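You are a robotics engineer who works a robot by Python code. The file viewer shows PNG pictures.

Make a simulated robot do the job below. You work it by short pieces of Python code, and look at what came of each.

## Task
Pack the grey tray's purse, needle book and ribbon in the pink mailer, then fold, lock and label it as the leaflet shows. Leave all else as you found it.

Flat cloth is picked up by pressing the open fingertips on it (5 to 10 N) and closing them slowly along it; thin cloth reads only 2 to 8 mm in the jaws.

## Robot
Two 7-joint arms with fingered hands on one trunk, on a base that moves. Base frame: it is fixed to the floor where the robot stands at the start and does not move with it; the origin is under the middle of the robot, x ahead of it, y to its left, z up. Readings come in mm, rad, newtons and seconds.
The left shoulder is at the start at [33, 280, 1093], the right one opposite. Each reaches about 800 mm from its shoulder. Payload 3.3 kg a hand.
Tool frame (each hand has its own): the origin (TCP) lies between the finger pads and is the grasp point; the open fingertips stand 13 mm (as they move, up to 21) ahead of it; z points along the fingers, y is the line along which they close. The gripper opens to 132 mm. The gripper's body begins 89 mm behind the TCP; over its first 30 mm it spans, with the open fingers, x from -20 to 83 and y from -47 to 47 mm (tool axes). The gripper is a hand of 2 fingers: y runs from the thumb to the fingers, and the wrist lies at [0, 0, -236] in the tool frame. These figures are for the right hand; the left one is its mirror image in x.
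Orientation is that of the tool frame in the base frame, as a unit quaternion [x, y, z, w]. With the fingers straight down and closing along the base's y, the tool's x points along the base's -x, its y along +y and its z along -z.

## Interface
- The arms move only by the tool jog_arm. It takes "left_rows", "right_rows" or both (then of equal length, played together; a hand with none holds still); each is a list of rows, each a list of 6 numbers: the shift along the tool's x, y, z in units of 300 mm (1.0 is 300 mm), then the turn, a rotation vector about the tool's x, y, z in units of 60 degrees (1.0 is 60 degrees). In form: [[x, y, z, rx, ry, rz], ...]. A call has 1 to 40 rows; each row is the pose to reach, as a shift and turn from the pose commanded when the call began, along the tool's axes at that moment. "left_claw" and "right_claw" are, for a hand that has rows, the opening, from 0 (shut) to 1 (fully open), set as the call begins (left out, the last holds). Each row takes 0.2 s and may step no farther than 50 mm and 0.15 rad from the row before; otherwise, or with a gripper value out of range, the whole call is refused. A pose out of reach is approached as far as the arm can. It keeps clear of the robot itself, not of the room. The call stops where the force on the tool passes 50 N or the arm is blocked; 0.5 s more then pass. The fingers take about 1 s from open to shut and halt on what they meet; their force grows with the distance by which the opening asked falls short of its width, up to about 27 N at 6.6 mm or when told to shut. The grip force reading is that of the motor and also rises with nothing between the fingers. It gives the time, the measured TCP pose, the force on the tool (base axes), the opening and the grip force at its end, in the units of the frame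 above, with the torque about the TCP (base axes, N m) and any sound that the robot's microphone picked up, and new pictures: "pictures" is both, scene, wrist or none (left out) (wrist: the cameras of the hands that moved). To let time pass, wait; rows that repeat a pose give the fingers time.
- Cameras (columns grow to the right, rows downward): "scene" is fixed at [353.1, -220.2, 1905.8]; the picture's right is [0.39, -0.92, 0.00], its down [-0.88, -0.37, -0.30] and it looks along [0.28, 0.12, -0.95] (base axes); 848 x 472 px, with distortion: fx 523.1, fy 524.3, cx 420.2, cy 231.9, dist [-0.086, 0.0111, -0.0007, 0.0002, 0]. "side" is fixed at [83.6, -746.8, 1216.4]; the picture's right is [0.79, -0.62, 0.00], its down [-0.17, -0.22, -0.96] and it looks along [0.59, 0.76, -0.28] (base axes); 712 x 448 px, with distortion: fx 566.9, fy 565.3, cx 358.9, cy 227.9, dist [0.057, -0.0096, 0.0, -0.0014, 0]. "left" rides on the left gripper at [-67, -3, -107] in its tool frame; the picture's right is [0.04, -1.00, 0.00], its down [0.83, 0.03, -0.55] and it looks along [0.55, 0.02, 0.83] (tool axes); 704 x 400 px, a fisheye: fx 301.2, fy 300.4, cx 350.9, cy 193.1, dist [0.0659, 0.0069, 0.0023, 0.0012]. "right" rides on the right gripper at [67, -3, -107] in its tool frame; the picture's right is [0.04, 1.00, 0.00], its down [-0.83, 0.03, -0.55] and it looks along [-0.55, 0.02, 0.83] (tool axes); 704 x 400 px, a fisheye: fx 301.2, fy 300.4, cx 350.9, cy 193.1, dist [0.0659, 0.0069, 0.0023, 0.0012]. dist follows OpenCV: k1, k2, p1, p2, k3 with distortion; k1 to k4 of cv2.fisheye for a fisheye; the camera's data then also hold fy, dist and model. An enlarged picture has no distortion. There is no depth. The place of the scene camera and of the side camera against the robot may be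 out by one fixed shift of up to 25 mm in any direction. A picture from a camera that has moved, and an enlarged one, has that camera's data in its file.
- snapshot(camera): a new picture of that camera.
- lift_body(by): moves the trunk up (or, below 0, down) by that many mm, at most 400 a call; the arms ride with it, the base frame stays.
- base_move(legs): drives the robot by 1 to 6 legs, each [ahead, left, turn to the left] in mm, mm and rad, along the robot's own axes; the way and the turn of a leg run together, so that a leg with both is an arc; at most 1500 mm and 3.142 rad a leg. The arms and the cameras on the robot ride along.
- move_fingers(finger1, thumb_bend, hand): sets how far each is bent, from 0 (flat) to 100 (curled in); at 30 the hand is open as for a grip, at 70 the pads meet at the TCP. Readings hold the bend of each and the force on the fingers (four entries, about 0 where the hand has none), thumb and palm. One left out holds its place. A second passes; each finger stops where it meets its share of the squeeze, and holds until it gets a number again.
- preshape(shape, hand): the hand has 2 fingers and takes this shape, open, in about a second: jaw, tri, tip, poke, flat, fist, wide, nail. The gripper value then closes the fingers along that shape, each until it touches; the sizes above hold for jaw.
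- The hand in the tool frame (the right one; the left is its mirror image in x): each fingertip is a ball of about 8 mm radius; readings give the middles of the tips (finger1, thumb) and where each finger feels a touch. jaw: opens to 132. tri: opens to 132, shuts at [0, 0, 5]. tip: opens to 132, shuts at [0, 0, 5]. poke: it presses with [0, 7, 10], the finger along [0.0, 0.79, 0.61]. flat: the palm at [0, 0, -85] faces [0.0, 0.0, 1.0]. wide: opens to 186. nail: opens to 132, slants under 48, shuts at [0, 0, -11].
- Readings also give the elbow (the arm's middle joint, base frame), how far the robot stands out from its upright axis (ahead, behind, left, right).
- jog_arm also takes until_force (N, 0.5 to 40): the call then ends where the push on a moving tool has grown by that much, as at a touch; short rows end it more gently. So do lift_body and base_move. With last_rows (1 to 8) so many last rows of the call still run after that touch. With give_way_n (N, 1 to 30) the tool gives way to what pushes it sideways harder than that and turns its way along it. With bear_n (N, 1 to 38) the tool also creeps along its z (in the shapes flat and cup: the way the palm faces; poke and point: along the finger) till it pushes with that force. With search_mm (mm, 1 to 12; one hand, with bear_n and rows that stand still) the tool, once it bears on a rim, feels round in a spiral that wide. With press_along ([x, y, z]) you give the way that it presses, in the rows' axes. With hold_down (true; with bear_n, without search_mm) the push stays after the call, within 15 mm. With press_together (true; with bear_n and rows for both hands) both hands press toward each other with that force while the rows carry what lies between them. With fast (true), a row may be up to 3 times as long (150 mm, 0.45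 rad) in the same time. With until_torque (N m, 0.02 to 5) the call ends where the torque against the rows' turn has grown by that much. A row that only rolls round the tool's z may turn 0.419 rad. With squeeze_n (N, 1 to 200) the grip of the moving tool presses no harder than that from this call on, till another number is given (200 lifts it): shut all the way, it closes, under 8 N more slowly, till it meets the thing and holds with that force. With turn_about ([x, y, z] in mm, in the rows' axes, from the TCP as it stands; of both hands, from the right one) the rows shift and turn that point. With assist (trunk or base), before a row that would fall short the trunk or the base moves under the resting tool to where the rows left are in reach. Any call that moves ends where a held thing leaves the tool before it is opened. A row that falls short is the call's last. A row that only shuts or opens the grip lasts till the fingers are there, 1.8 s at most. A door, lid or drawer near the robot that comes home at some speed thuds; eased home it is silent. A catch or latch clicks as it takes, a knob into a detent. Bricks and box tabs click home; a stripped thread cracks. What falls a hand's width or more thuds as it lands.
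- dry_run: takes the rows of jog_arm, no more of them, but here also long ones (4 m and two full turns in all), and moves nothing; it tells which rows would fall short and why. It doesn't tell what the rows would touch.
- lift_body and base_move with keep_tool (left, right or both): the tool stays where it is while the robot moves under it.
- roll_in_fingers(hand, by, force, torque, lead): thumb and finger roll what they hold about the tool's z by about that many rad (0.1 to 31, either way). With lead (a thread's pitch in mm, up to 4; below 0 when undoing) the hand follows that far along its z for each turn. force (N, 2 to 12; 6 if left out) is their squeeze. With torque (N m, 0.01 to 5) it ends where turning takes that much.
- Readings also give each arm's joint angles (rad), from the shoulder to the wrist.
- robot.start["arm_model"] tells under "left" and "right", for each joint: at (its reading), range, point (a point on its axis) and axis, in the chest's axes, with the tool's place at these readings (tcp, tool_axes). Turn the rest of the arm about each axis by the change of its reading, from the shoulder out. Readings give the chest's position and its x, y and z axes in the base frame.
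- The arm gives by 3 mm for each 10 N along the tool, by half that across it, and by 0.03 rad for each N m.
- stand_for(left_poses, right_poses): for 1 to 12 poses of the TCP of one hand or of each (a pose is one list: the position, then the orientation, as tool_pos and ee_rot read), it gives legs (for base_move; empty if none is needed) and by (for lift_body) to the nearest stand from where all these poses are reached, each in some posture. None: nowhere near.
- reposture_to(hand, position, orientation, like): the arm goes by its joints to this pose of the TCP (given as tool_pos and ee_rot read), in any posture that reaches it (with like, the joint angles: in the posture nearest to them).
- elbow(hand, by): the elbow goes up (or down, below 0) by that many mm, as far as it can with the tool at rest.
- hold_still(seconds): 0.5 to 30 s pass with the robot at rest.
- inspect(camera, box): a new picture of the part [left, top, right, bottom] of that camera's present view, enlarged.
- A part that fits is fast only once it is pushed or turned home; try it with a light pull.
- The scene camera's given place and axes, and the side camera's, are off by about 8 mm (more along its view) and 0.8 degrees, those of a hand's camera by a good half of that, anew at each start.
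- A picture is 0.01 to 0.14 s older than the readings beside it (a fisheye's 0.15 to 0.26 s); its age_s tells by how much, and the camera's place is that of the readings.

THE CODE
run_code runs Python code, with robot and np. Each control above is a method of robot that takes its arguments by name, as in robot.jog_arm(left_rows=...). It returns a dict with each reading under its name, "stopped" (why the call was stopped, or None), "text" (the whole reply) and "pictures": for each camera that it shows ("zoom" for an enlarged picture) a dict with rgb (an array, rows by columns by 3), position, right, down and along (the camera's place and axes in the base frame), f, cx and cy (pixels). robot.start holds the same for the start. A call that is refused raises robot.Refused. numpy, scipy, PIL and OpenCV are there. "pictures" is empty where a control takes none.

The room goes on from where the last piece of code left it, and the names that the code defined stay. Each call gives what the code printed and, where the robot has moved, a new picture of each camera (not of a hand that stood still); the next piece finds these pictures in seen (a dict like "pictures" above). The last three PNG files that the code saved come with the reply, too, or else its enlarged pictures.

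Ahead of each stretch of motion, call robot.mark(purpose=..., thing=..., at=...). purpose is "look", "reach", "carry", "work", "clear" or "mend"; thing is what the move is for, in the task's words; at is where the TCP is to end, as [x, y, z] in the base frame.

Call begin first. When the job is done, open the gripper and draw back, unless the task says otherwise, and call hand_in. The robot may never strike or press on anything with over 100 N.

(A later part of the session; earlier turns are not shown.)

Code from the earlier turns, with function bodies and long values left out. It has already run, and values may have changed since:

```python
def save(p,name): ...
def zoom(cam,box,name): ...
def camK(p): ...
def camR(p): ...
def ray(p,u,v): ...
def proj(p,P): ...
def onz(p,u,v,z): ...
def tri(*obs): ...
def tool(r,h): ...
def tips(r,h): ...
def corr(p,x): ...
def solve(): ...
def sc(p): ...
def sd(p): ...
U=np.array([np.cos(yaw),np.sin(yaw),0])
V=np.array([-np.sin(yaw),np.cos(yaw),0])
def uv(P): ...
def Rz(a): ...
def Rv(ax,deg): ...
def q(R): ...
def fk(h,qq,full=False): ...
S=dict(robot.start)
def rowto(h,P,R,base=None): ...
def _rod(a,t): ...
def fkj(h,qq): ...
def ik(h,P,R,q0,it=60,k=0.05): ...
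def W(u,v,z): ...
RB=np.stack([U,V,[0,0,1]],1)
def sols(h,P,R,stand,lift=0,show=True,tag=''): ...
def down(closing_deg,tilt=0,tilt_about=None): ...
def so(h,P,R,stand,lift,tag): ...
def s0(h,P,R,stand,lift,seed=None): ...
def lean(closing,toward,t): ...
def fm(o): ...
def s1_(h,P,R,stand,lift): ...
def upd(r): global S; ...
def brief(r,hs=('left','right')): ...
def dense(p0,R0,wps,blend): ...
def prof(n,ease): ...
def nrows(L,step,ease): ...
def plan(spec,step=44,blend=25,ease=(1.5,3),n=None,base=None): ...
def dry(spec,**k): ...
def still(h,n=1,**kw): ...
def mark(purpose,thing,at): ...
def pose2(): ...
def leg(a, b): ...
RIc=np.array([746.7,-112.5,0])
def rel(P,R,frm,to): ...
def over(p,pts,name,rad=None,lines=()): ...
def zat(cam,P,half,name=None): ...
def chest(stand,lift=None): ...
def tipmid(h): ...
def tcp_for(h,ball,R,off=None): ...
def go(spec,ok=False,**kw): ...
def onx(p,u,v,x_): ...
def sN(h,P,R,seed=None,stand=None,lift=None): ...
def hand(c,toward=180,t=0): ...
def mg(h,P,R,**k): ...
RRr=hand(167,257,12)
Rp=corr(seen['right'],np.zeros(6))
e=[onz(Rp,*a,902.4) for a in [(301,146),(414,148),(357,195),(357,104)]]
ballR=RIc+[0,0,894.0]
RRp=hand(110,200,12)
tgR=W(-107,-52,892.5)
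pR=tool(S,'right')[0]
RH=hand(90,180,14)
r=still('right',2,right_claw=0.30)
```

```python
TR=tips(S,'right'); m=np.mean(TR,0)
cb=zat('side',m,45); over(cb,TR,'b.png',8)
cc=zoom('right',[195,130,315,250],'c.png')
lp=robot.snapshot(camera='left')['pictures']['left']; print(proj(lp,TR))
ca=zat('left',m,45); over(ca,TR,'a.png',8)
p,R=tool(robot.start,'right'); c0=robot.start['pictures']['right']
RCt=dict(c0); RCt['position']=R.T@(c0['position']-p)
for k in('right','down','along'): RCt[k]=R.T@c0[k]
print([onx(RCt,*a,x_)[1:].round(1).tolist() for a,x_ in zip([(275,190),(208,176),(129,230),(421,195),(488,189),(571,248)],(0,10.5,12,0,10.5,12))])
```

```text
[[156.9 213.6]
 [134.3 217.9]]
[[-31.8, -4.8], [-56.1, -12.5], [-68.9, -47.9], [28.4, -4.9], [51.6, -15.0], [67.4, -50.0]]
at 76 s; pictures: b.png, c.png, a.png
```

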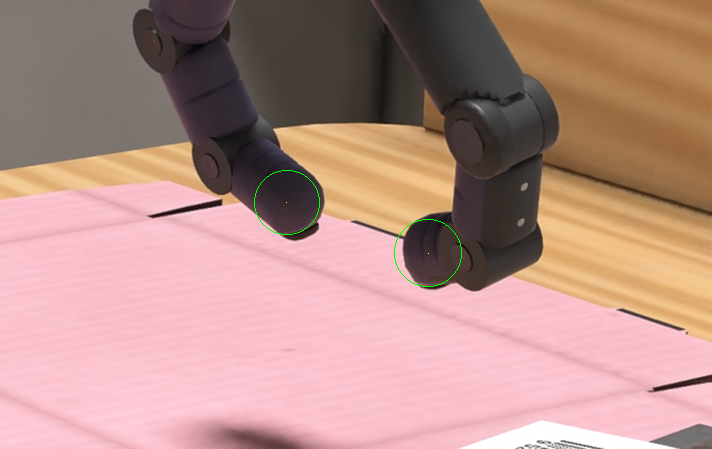

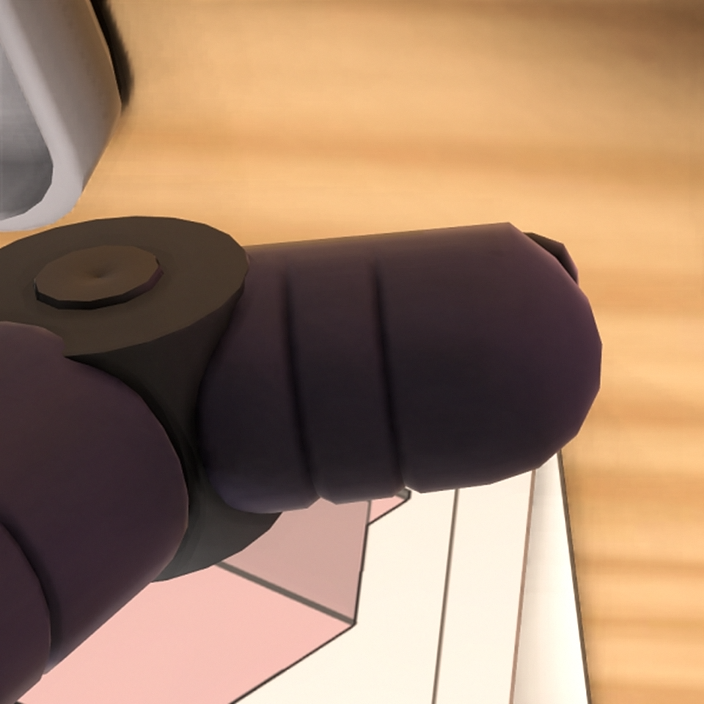

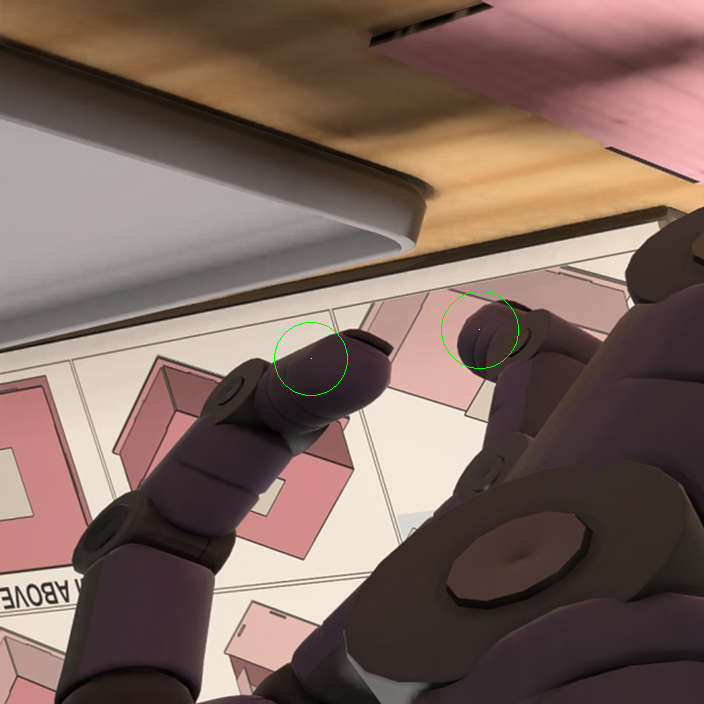

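```python
ZB=884.3; ZTab=881.3
RLh=hand(-120,150,38)
hb=W(105,60,ZB+8)
def Rwall(side,fw,out):  # side -1 right, +1 left
    return Rv(U,-side*out)@hand(-90*side,180,fw)
for fw in (4,8,12): print(fw,fm(sN('right',W(68,-135,882),Rwall(-1,fw,4))),fm(sN('right',W(68,-120,905),Rwall(-1,fw,4))),fm(sN('right',W(68,-80,915),Rwall(-1,fw+8,4))))
print(Rwall(-1,8,4).T@RB, fm(sN('left',tcp_for('left',hb,RLh),RLh)))
mark('reach','lid panel of the mailer',tcp_for('left',hb,RLh))
RW=Rwall(-1,8,4)
spec={'left':[(tcp_for('left',hb+[-15,15,55],RLh),RLh),(tcp_for('left',hb+[0,0,4],RLh),RLh)],'right':[(W(70,-138,893),RW)]}
dry(spec)
```

```text
4 -0.20(0.9) -0.22(0.9) 0.18(1.0)
8 0.18(1.0) 0.14(1.0) 0.29(1.0)
12 0.38(0.9) 0.34(0.9) 0.36(1.1)
[[-1.   0.  -0.1]
 [ 0.   1.   0.1]
 [ 0.1  0.1 -1. ]] 0.55(0.3)
7 rows: ['every row is in reach', 'left fingertips at the last pose, as now bent (base frame): [[835.0, 157.0, 895.0], [901.0, 253.0, 895.0]]']
at 76 s; pictures: scene, side
```

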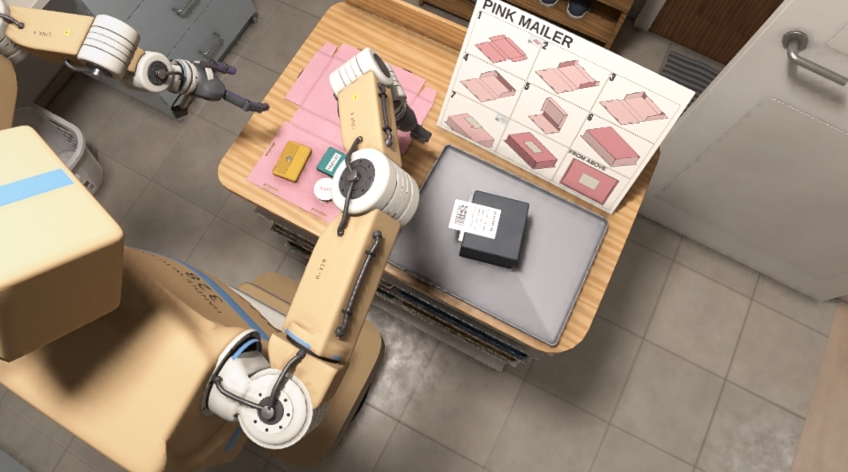

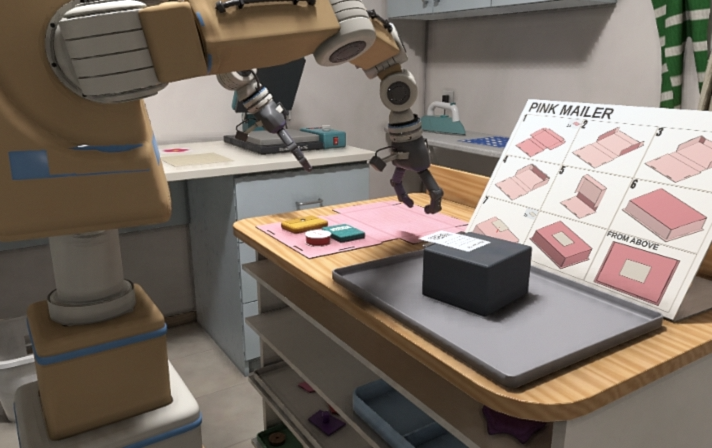

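```python
go(spec,left_claw=0.45,step=40)
def press(h,N,d=(0,0,-1),n=3,hold=True,**kw):
    R=tool(S,h)[1]
    r=upd(robot.jog_arm(**{h+'_rows':[[0]*6]*n},bear_n=N,press_along=[float(a) for a in R.T@np.array(d,float)],hold_down=hold,**kw)); brief(r,[h]); return r
mark('work','lid panel of the mailer',tcp_for('left',hb,RLh))
r=press('left',14,n=5); print(r['text'][:600])
```

```text
t 78.3 stopped: None {}
  left uvz [100.6  60.9 898.6] F [-0.7  0.3  0. ] open 59.0 grip 0.0 ff [0.1, 0.0, 0.0, 0.1, 0.0, 0.1] tips [[85.2, 26.7, 894.2], [122.0, 92.5, 895.6]] q [1.5, 0.15, -1.79, 1.12, -0.71, -0.25, 0.38]
  right uvz [  71.  -137.7  893. ] F [-0.3 -0.4 -0.2] open 39.1 grip 0.3 ff [0.0, 0.0, 0.0, 0.1, 0.1, 0.0] tips [[69.2, -110.3, 906.0], [69.6, -166.5, 901.2]] q [1.64, -0.12, -2.24, 0.5, -1.06, 0.56, 0.83]
t 79.7 stopped: None {}
  left uvz [101.2  61.  897.8] F [-2.5  2.6 14.6] open 58.9 grip 0.0 ff [9.1, 0.0, 0.1, 0.0, 5.8, 0.0] tips [[85.8, 26.7, 893.6], [123.0, 93.8, 893.7]] q [1.49, 0.15, -1.79, 1.1, -0.7, -0.25, 0.36]
time_s: 79.7
left_tool_pos: [865.4, 205.0, 897.8]
left_ee_rot: [0.902, -0.281, 0.313, 0.099]
left_contact_force: [-2.3, 2.8, 14.6]
left_mean force: [-1.11, 1.34, 12.43]
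left_still pressing with: 14
left_torque: [-0.08, 0.03, -0.09]
left_opening: 58.9
left_gripper_force: 0.0
left_shape: jaw
left_bend: [53.0, 52.0]
left_finger forces: [9.1, 0.0, 0.1, 0.0, 5.8, 0.0]
left_fingertips: [[0.2, 37.4, 5.6], [-0.5, -39.3, 4.7]]
left_touch: [[-5.1, 37.2, 14.1], [-4.8, -42.9, 13.4]]
left_joint angles: [1.492, 0.152, -1.794, 1.105, -0.695, -0.248, 0.361]
left_elbow: [599.0, 475.0, 1191.4]
right_tool_pos: [
at 80 s; pictures: scene, right, left, side
```

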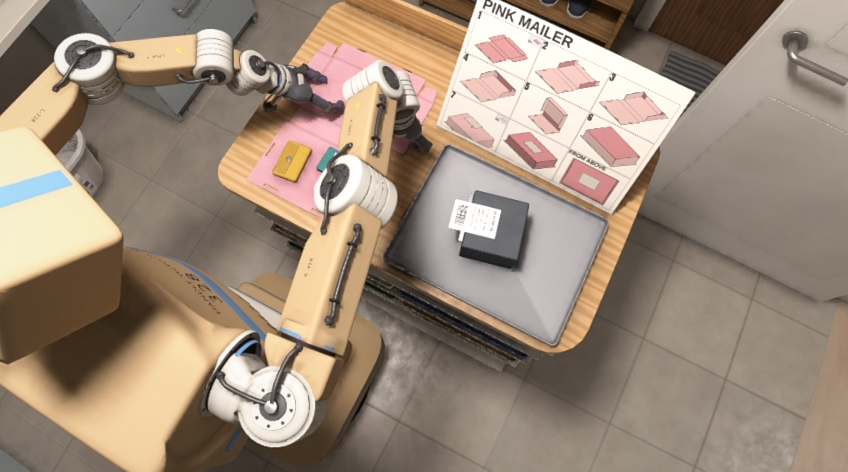

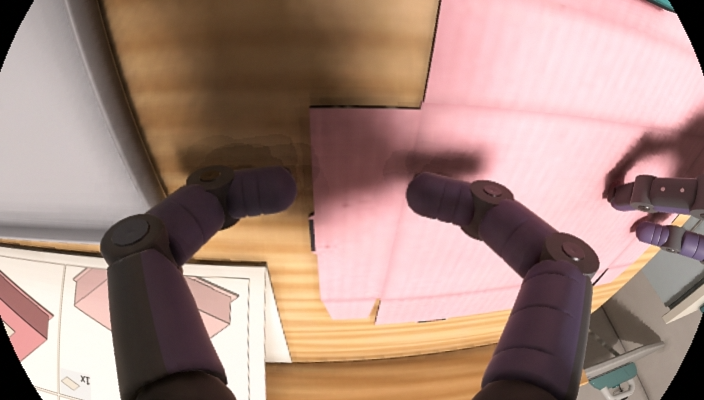

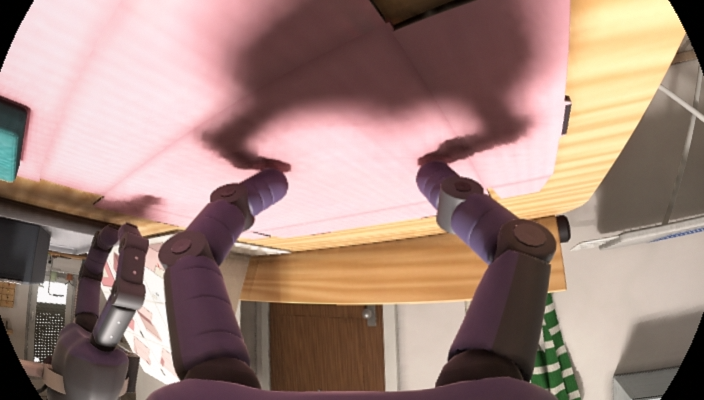

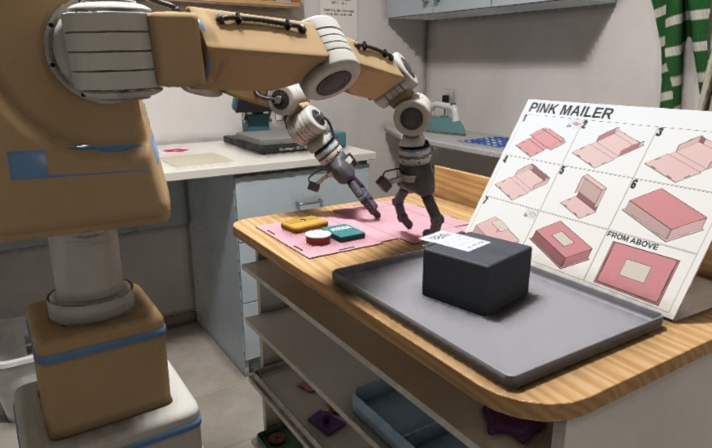

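```python
def brief(r,hs=('left','right')):
    print('t',r.get('time_s'),'stopped:',r.get('stopped'), {k:v for k,v in r.items() if 'sound' in k or 'short' in k or 'hear' in k})
    for h in hs:
        p,R=tool(S,h)
        mf=r.get(h+'_mean force'); tc=r.get(h+'_touch')
        print(' ',h,'uvz',uv(p),'F',np.array(S[h+'_contact_force'])@RB,'' if mf is None else 'mean '+str(np.round(np.array(mf)@RB,2).tolist()),'open',S[h+'_opening'],'ff',[S[h+'_finger forces'][i] for i in(0,4,5)],'tips',[uv(t).round(1).tolist() for t in tips(S,h)],
              '' if tc is None else 'touch '+str([uv(p+R@np.array(t)).round(1).tolist() if t is not None and len(t)==3 else t for t in tc]),'q',np.round(S[h+'_joint angles'],2).tolist())
def D(du,dv,dz): return du*U+dv*V+np.array([0,0,dz])
mark('reach','right side wall of the mailer',W(70,-134,882))
pR=tool(S,'right')[0]
r=go({'right':[(pR+D(0,3,-6),RW),(pR+D(0,3,-16),RW)]},step=2.5,ease=(0,0),blend=0,until_force=2.5)
```

```text
t 81.9 stopped: stopped in row 7 (right hand): the force on the tool changed by as much as was asked; the commanded pose now lies on the row's line, as far along as the tool got {}
  right uvz [  70.4 -134.9  879.5] F [-0.9  0.4  0.5]  open 39.1 ff [0.1, 0.9, 0.0] tips [[68.5, -107.5, 892.4], [69.3, -163.8, 887.8]] touch [None, [65.0, -163.2, 880.1]] q [1.59, -0.18, -2.37, 0.42, -0.99, 0.66, 0.87]
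at 82 s; pictures: scene, right, side
```

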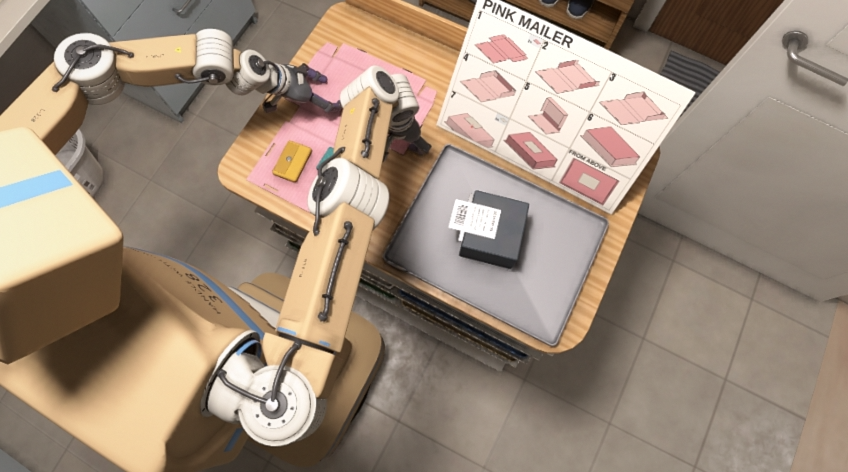

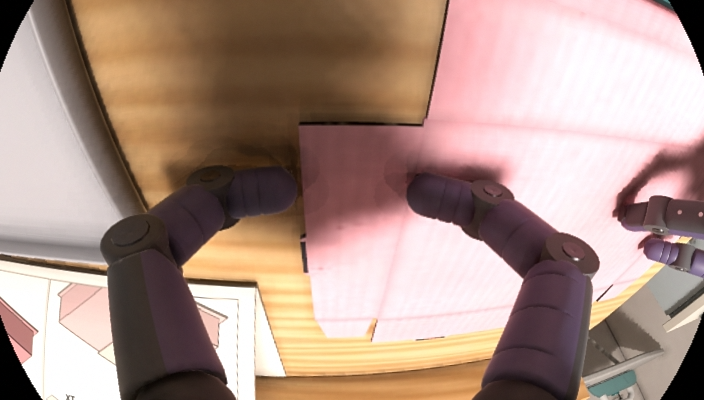

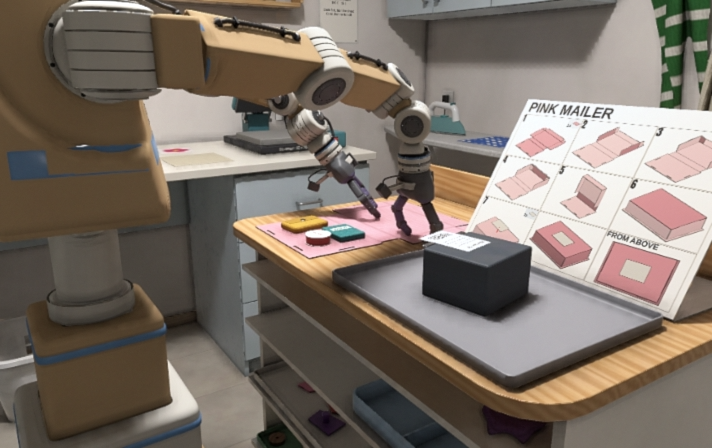

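```python
ZB=883.4; ZTab=880.3
def along(h,d): return [float(a) for a in tool(S,h)[1].T@np.array(d,float)]
mark('work','right side wall of the mailer',W(70,-123,880))
pR,Rr=tool(S,'right')
r=go({'right':[(pR+D(0,11,0),Rr)]},step=1.4,ease=(0,0),until_force=8,bear_n=2.5,press_along=along('right',(0,0,-1)))
brief(r,['left'])
cc=zoom('right',[240,110,380,250],'c.png')
cb=zat('side',W(70,-150,885),40,'b.png')
```

```text
t 84.4 stopped: stopped in row 8 (right hand): the force on the tool changed by as much as was asked; the commanded pose now lies on the row's line, as far along as the tool got {}
  right uvz [  70.4 -129.9  879.6] F [-3.4 -5.1  2.4]  open 40.3 ff [0.5, 6.5, 0.0] tips [[69.1, -101.3, 891.3], [68.2, -159.6, 888.8]] touch [[65.6, -105.1, 882.5], [68.5, -154.3, 880.8]] q [1.58, -0.22, -2.46, 0.38, -0.94, 0.74, 0.94]
t 84.4 stopped: stopped in row 8 (right hand): the force on the tool changed by as much as was asked; the commanded pose now lies on the row's line, as far along as the tool got {}
  left uvz [102.7  60.2 896.1] F [-0.7  3.1 14. ]  open 59.2 ff [9.5, 4.0, 0.0] tips [[86.2, 26.1, 891.4], [123.8, 92.1, 892.1]] touch [[88.4, 24.9, 882.6], [127.8, 95.3, 881.6]] q [1.49, 0.15, -1.79, 1.1, -0.7, -0.25, 0.36]
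at 84 s; pictures: scene, right, side, c.png, b.png
```

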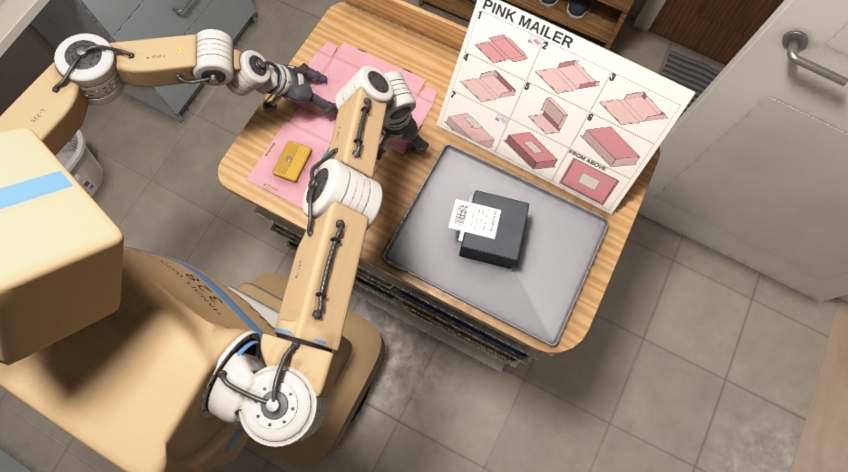

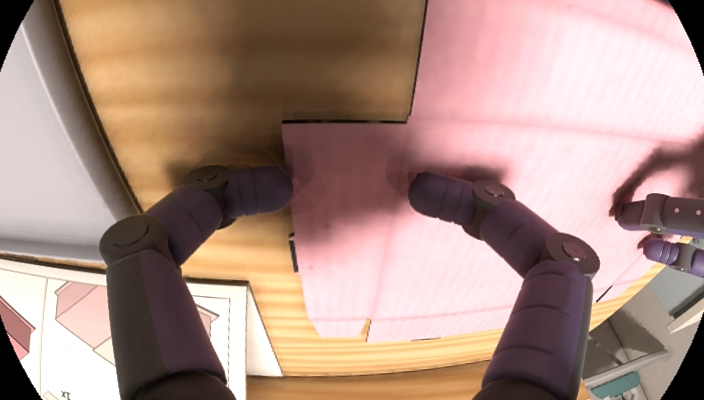

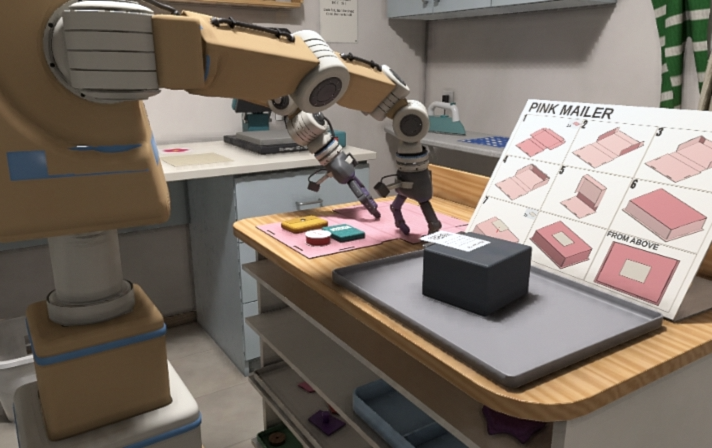

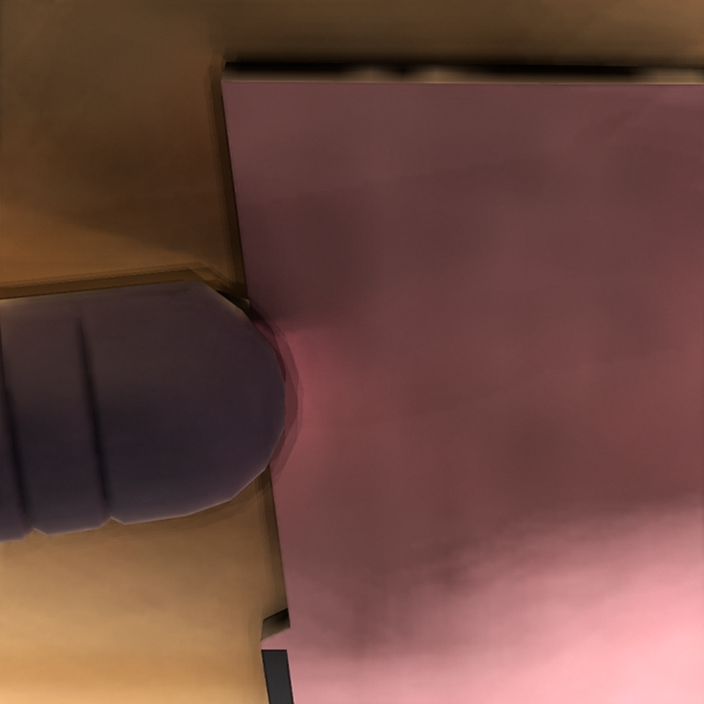

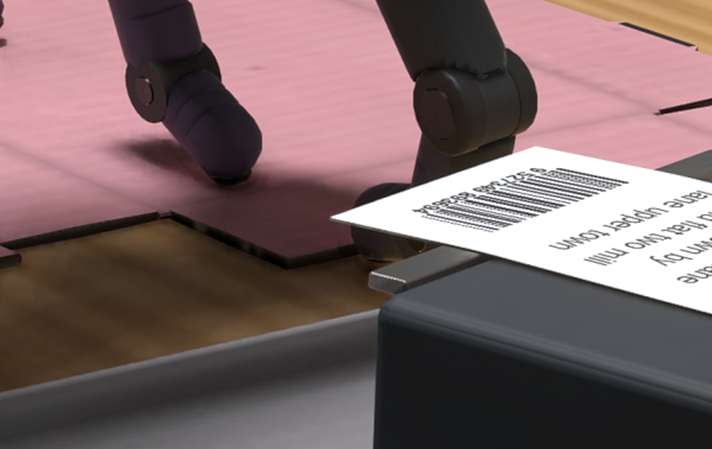

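```python
pR,Rr=tool(S,'right')
wp=[(pR+D(0,43*(1-np.cos(a)),43*np.sin(a)),Rr) for a in np.radians([3,6,9,12,15])]
r=go({'right':wp},step=1.5,ease=(0,0),blend=0,bear_n=6,press_along=along('right',V),hold=2)
brief(r,['left'])
cc=zoom('right',[240,80,440,280],'c.png')
cb=zat('side',W(70,-140,890),40,'b.png')
```

```text
t 86.6 stopped: None {}
  right uvz [  69.9 -129.2  890. ] F [-0.7 -6.  -1.1] mean [-0.87, -6.53, -1.36] open 38.7 ff [0.0, 6.1, 0.1] tips [[68.4, -101.6, 901.2], [68.9, -157.0, 899.0]] touch [None, [64.7, -152.7, 890.6]] q [1.61, -0.21, -2.44, 0.39, -0.97, 0.74, 0.92]
t 86.6 stopped: None {}
  left uvz [102.7  60.2 896.3] F [-1.6  3.7 14.9] mean [-1.73, 3.35, 14.62] open 59.1 ff [10.3, 4.0, 0.0] tips [[87.1, 26.9, 892.1], [123.9, 92.0, 892.1]] touch [[87.9, 24.8, 881.9], [127.8, 93.9, 881.3]] q [1.49, 0.16, -1.79, 1.11, -0.7, -0.25, 0.36]
at 87 s; pictures: scene, right, side, c.png, b.png
```

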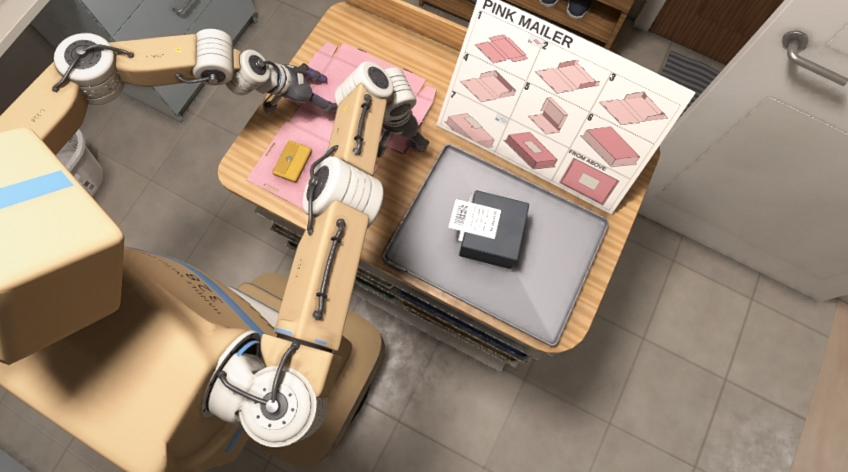

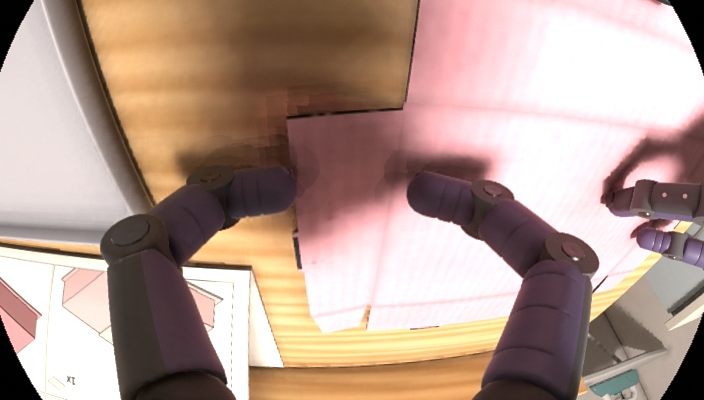

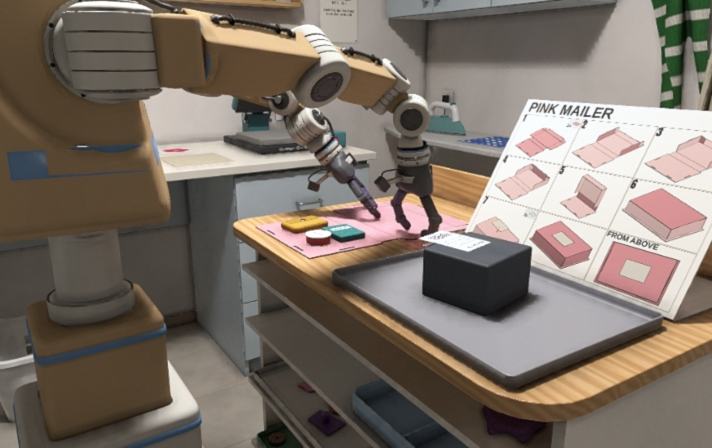

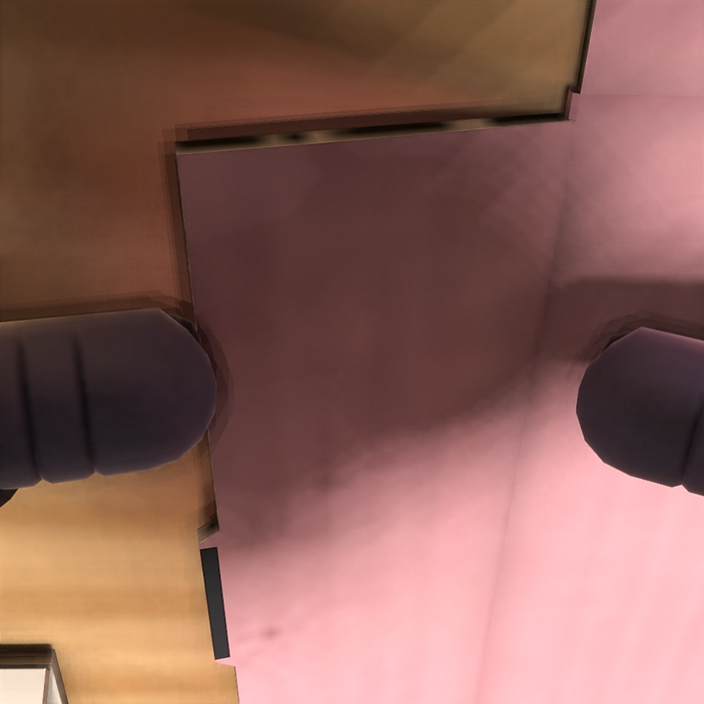

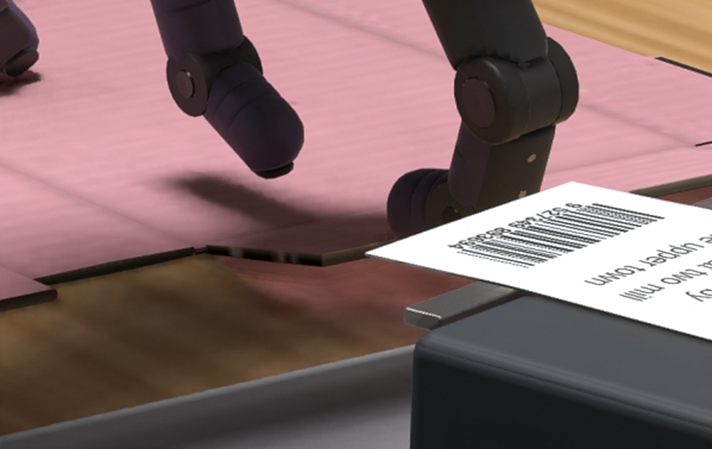

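```python
pR,Rr=tool(S,'right'); a0=np.radians(12)
def ev(a): return np.array([-np.cos(a),np.sin(a)])
wp=[]
for k,a in enumerate(np.radians(np.linspace(12,48,10))[1:]):
    d=42.2*(ev(a)-ev(a0)); Rk=Rwall(-1,8+0.5*(k+1),4)
    off=np.array([0,-24,-2.]); wp.append((pR+Rr@off+D(0,*d)-Rk@off,Rk))
r=go({'right':wp},step=3,ease=(0,0),blend=0,bear_n=6,press_along=along('right',D(0,*-ev(np.radians(32)))),hold=2)
brief(r,['left'])
cc=zoom('right',[240,80,440,280],'c.png')
cb=zat('side',W(90,-130,900),50,'b.png')
```

```text
t 89.5 stopped: None {}
  right uvz [ 71.2 -91.8 900.6] F [-0.2  0.6  0.4] mean [0.14, 0.25, 0.39] open 37.7 ff [0.0, 0.0, 0.0] tips [[68.8, -64.2, 912.0], [69.5, -119.7, 909.1]]  q [1.63, -0.19, -2.13, 0.49, -1.09, 0.41, 0.86]
t 89.5 stopped: None {}
  left uvz [103.1  60.7 896.3] F [-0.6  2.6 14.2] mean [-1.14, 2.76, 14.46] open 60.6 ff [9.5, 4.9, 0.0] tips [[87.1, 25.8, 892.5], [125.7, 93.5, 891.7]] touch [[87.3, 25.1, 882.6], [129.3, 95.1, 882.4]] q [1.49, 0.15, -1.79, 1.11, -0.69, -0.25, 0.36]
at 90 s; pictures: scene, right, side, c.png, b.png
```

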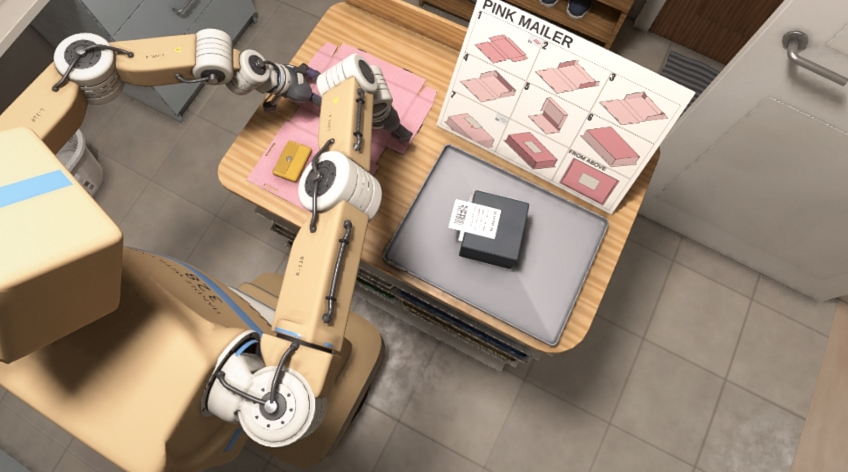

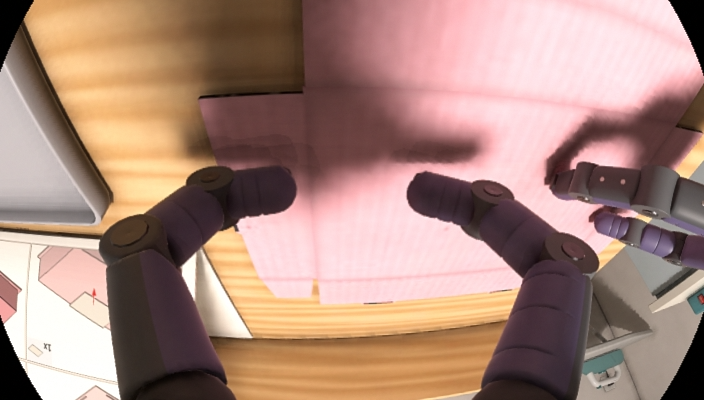

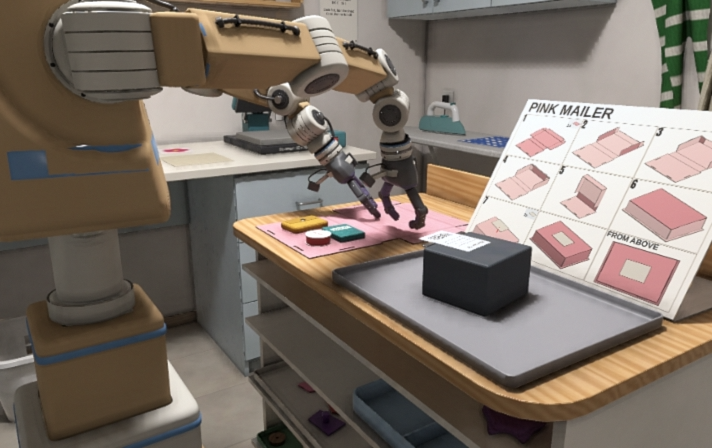

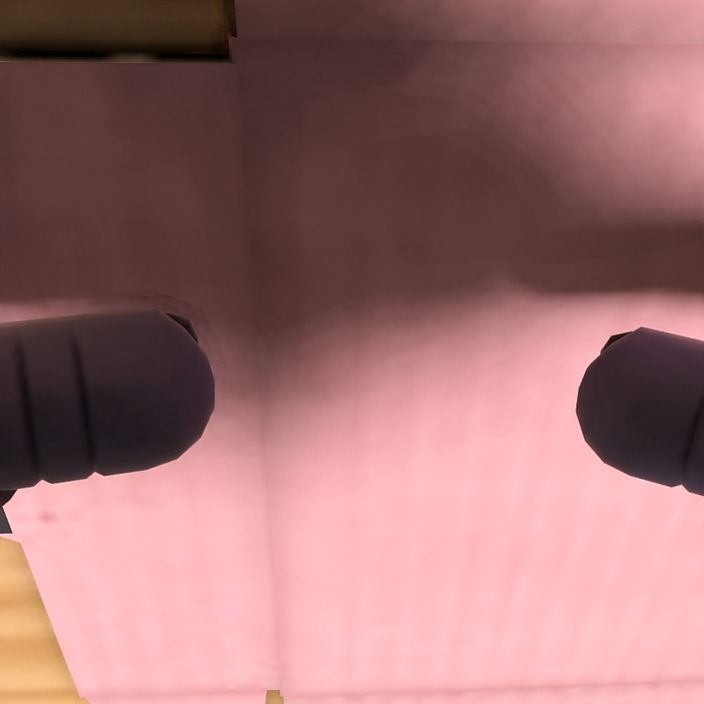

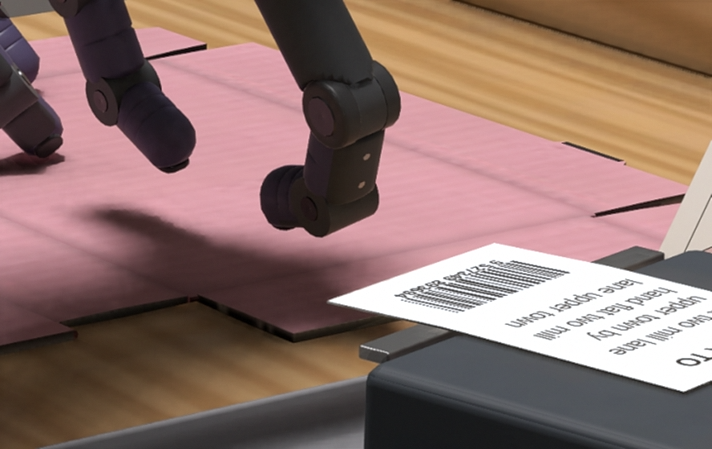

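```python
mark('mend','right side wall of the mailer',W(70,-129,880))
go({'right':[(W(70,-130,892),RW),(W(70,-135,886),RW),(W(70,-134.5,881.5),RW)]},step=20,blend=4,ease=(1,3))
press('left',22,n=3)
pR,Rr=tool(S,'right')
r=go({'right':[(pR+D(0,0,-5),RW)]},step=1.5,ease=(0,0),until_force=2)
pR,Rr=tool(S,'right')
mark('work','right side wall of the mailer',W(70,-125,880))
r=go({'right':[(pR+D(0,14,0),Rr)]},step=1.4,ease=(0,0),until_force=13,bear_n=2,press_along=along('right',(0,0,-1)))
brief(r,['left'])
cc=zoom('right',[240,110,380,250],'c.png')
```

```text
t 91.3 stopped: None {}
  right uvz [  71.  -135.2  881.4] F [-0.2  0.9  0. ]  open 37.7 ff [0.0, 0.0, 0.0] tips [[69.3, -107.7, 892.8], [70.0, -163.1, 890.1]]  q [1.59, -0.18, -2.33, 0.39, -1.02, 0.64, 0.83]
t 92.3 stopped: None {}
  left uvz [103.1  60.5 896. ] F [-2.   3.2 22.8] mean [-2.01, 3.42, 20.25] open 60.3 ff [12.6, 10.1, 0.0] tips [[87.3, 25.5, 892.2], [124.5, 92.8, 892.8]] touch [[87.8, 23.9, 882.6], [128.3, 96.0, 881.9]] q [1.49, 0.15, -1.79, 1.1, -0.69, -0.25, 0.36]
t 93.8 stopped: stopped in row 4 (right hand): the force on the tool changed by as much as was asked; the commanded pose now lies on the row's line, as far along as the tool got {}
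  right uvz [  70.6 -135.5  879.7] F [-0.2  0.6  0.9]  open 37.8 ff [0.5, 0.4, 0.0] tips [[68.8, -108.3, 892.6], [69.5, -163.4, 888.4]] touch [[65.8, -111.9, 882.4], [64.7, -158.6, 879.6]] q [1.58, -0.19, -2.37, 0.38, -0.99, 0.67, 0.86]
t 96.5 stopped: None {}
  right uvz [  70.1 -126.7  879.9] F [-2.6 -9.9  2.8]  open 44.9 ff [0.0, 10.9, 0.0] tips [[68.3, -99.4, 892.6], [68.2, -157.7, 888.8]] touch [None, [66.4, -152.3, 881.1]] q [1.58, -0.22, -2.44, 0.36, -0.96, 0.72, 0.92]
t 96.5 stopped: None {}
  left uvz [103.1  60.2 896. ] F [-0.3  4.7 21.5]  open 60.3 ff [14.1, 6.9, 0.0] tips [[87.2, 25.3, 892.2], [124.7, 93.2, 893.0]] touch [[88.7, 23.9, 882.1], [128.5, 95.5, 882.2]] q [1.49, 0.15, -1.79, 1.1, -0.69, -0.25, 0.36]
at 96 s; pictures: scene, right, side, c.png
```

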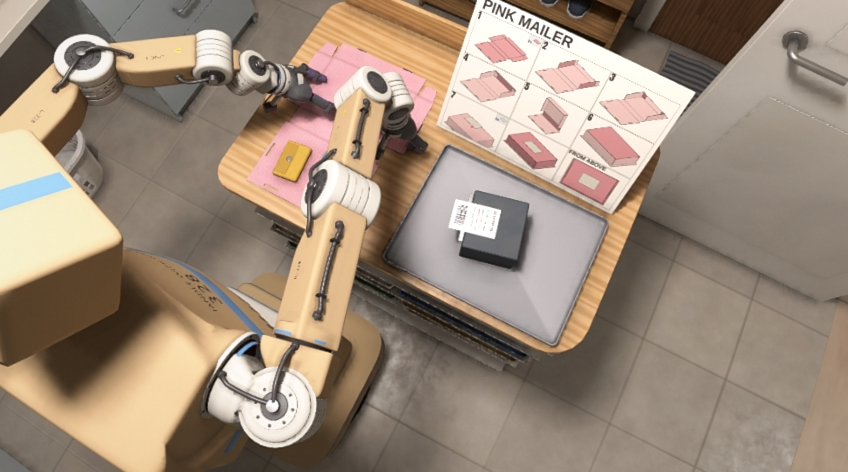

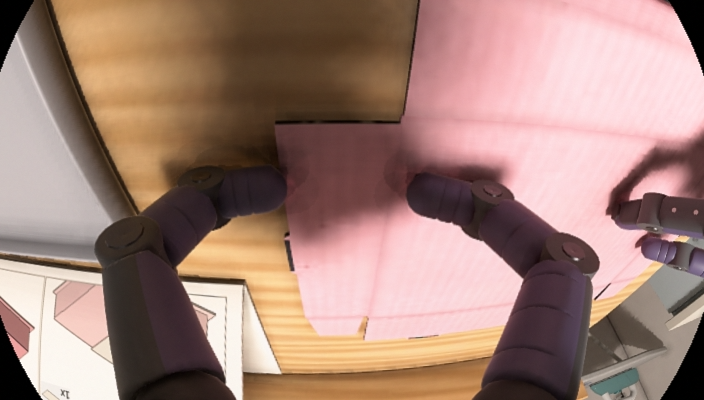

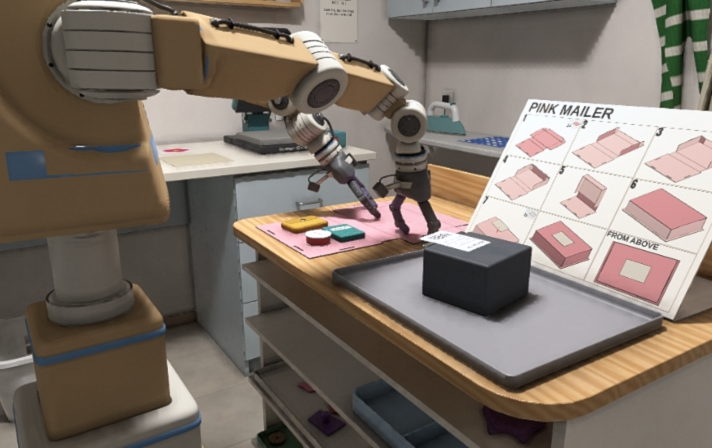

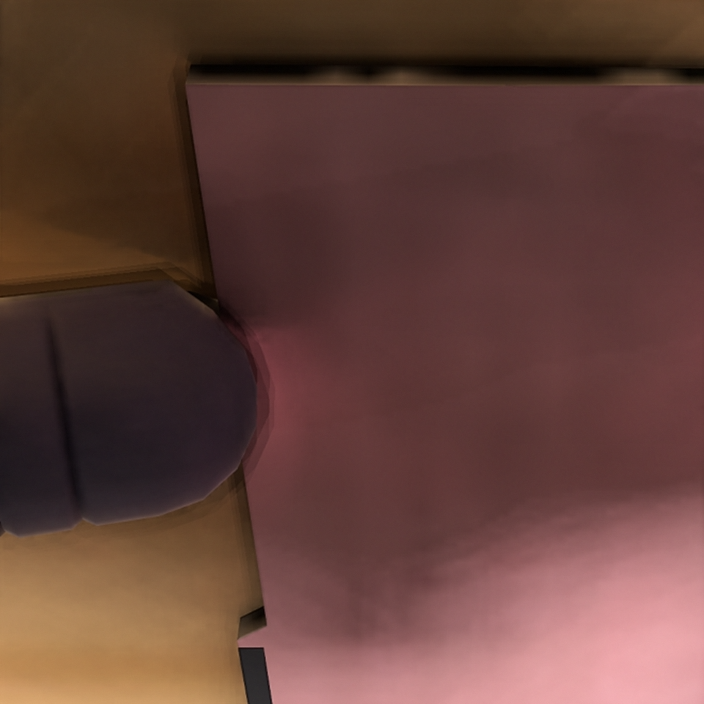

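```python
def arcwp(h,side,a0,a1,r=42.0,extra=(0,0),n=8,fw=(8,8),out=(4,4),off=(0,-24,-2.)):
    p0,R0=tool(S,h); off=np.array(off); wp=[]
    Rs=Rwall(side,fw[0],out[0])
    for f in np.linspace(0,1,n+1)[1:]:
        a=np.radians(a0+f*(a1-a0)); d=r*(ev(a)-ev(np.radians(a0)))+np.array(extra)*min(1,f*1.6)
        Rk=Rwall(side,fw[0]+f*(fw[1]-fw[0]),out[0]+f*(out[1]-out[0]))@Rs.T@R0
        wp.append((p0+R0@off+D(0,-side*d[0],d[1])-Rk@off,Rk))
    return wp
r=go({'right':arcwp('right',-1,0,30,extra=(3.5,0.5),fw=(8,11))},step=2.8,ease=(0,0),blend=0,hold=2)
brief(r,['left'])
cc=zoom('right',[240,80,440,280],'c.png')
cb=zat('side',W(70,-140,895),40,'b.png')
```

```text
t 99.2 stopped: None {}
  right uvz [  70.7 -121.3  906.1] F [  1.6 -16.1  13.8] mean [2.1, -15.46, 11.67] open 39.3 ff [0.0, 20.9, 0.0] tips [[68.4, -94.0, 918.6], [67.7, -145.1, 919.5]] touch [None, [63.5, -138.5, 912.7]] q [1.65, -0.15, -2.21, 0.53, -1.06, 0.49, 0.87]
t 99.2 stopped: None {}
  left uvz [103.1  60.6 896.3] F [-2.1  6.3 24. ] mean [-1.98, 6.82, 23.06] open 57.2 ff [15.2, 7.7, 0.2] tips [[87.2, 27.0, 892.7], [124.6, 91.0, 891.8]] touch [[88.5, 26.0, 881.8], [128.5, 94.6, 882.3]] q [1.48, 0.15, -1.8, 1.09, -0.68, -0.24, 0.35]
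at 100 s; pictures: scene, right, side, c.png, b.png
```

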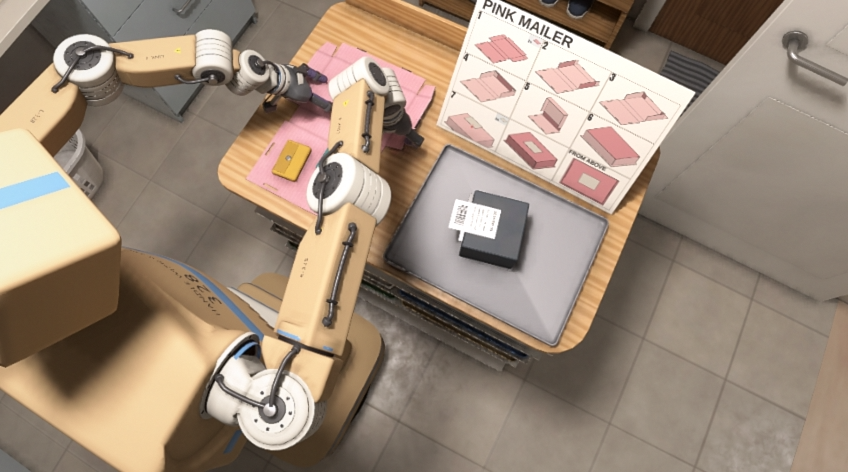

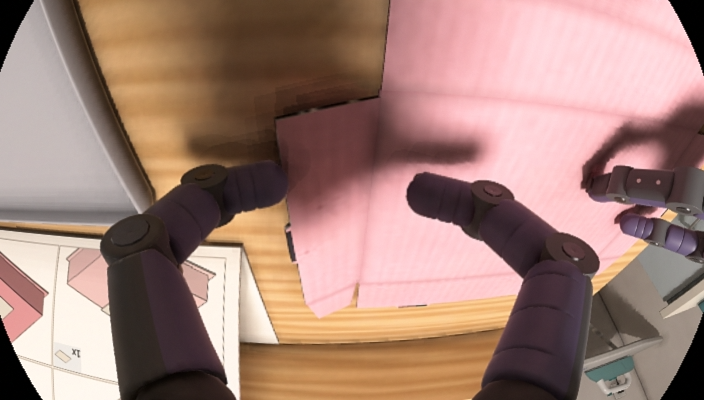

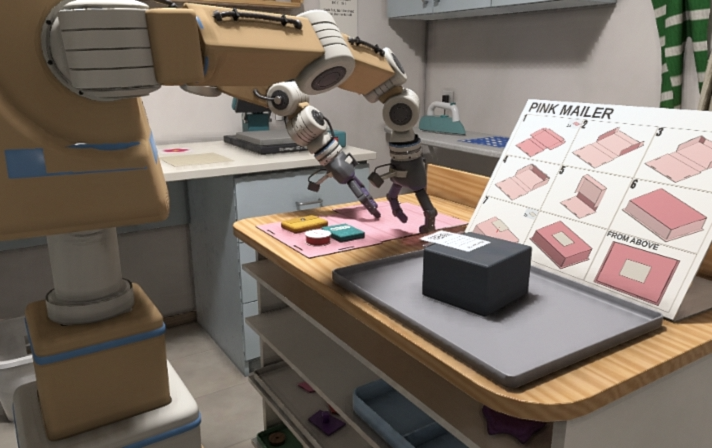

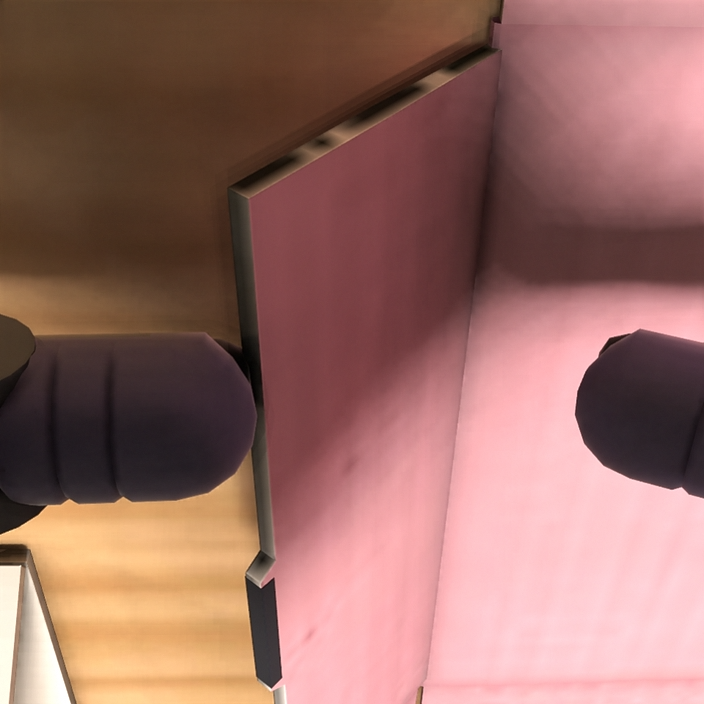

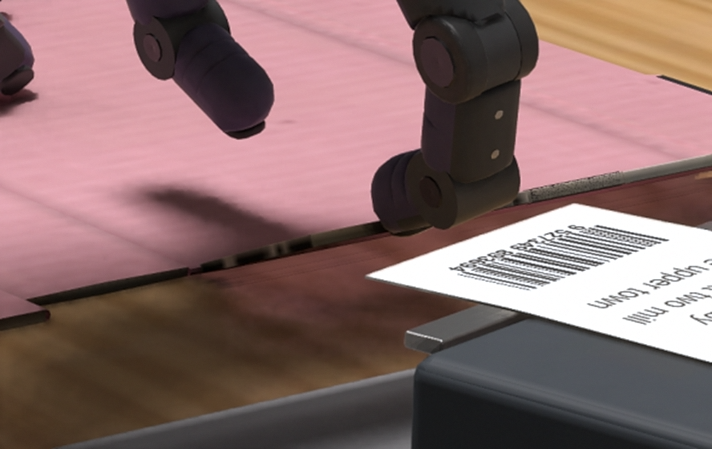

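```python
HV,HZ=111.0,882.0
TH=np.array([0,-28,-10.5])
def ballwall(side,u,a,r,gap=10.0):
    a=np.radians(a); d=r*ev(a)+gap*np.array([-np.sin(a),-np.cos(a)])
    return W(u,side*(HV-d[0]),HZ+d[1])
def pose_ball(c,R,off=TH): return (np.array(c)-R@off,R)
Rk=Rwall(-1,11,4)
mark('work','right side wall of the mailer',W(70,-85,906))
pR,Rr=tool(S,'right')
cmd=pR+D(0,2.5,-4)
wp=[pose_ball(W(68,-156,915),Rk),pose_ball(W(68,-163,906),Rk),pose_ball(W(68,-162,894),Rk),pose_ball(W(68,-156,892),Rk)]
wp=[(p_-(cmd-pR),R_) for p_,R_ in wp]
r=go({'right':wp},step=7,ease=(1,2),blend=3)
cc=zoom('right',[240,80,440,280],'c.png')
cb=zat('side',W(70,-140,895),40,'b.png')
```

```text
t 101.9 stopped: None {}
  right uvz [  69.8 -124.7  882.9] F [ 0.  -8.5  2.5]  open 44.9 ff [0.0, 7.9, 0.1] tips [[67.4, -97.5, 895.6], [67.5, -156.7, 890.6]] touch [None, [67.5, -150.6, 883.2]] q [1.61, -0.11, -2.17, 0.56, -1.03, 0.42, 0.86]
at 102 s; pictures: scene, right, side, c.png, b.png
```

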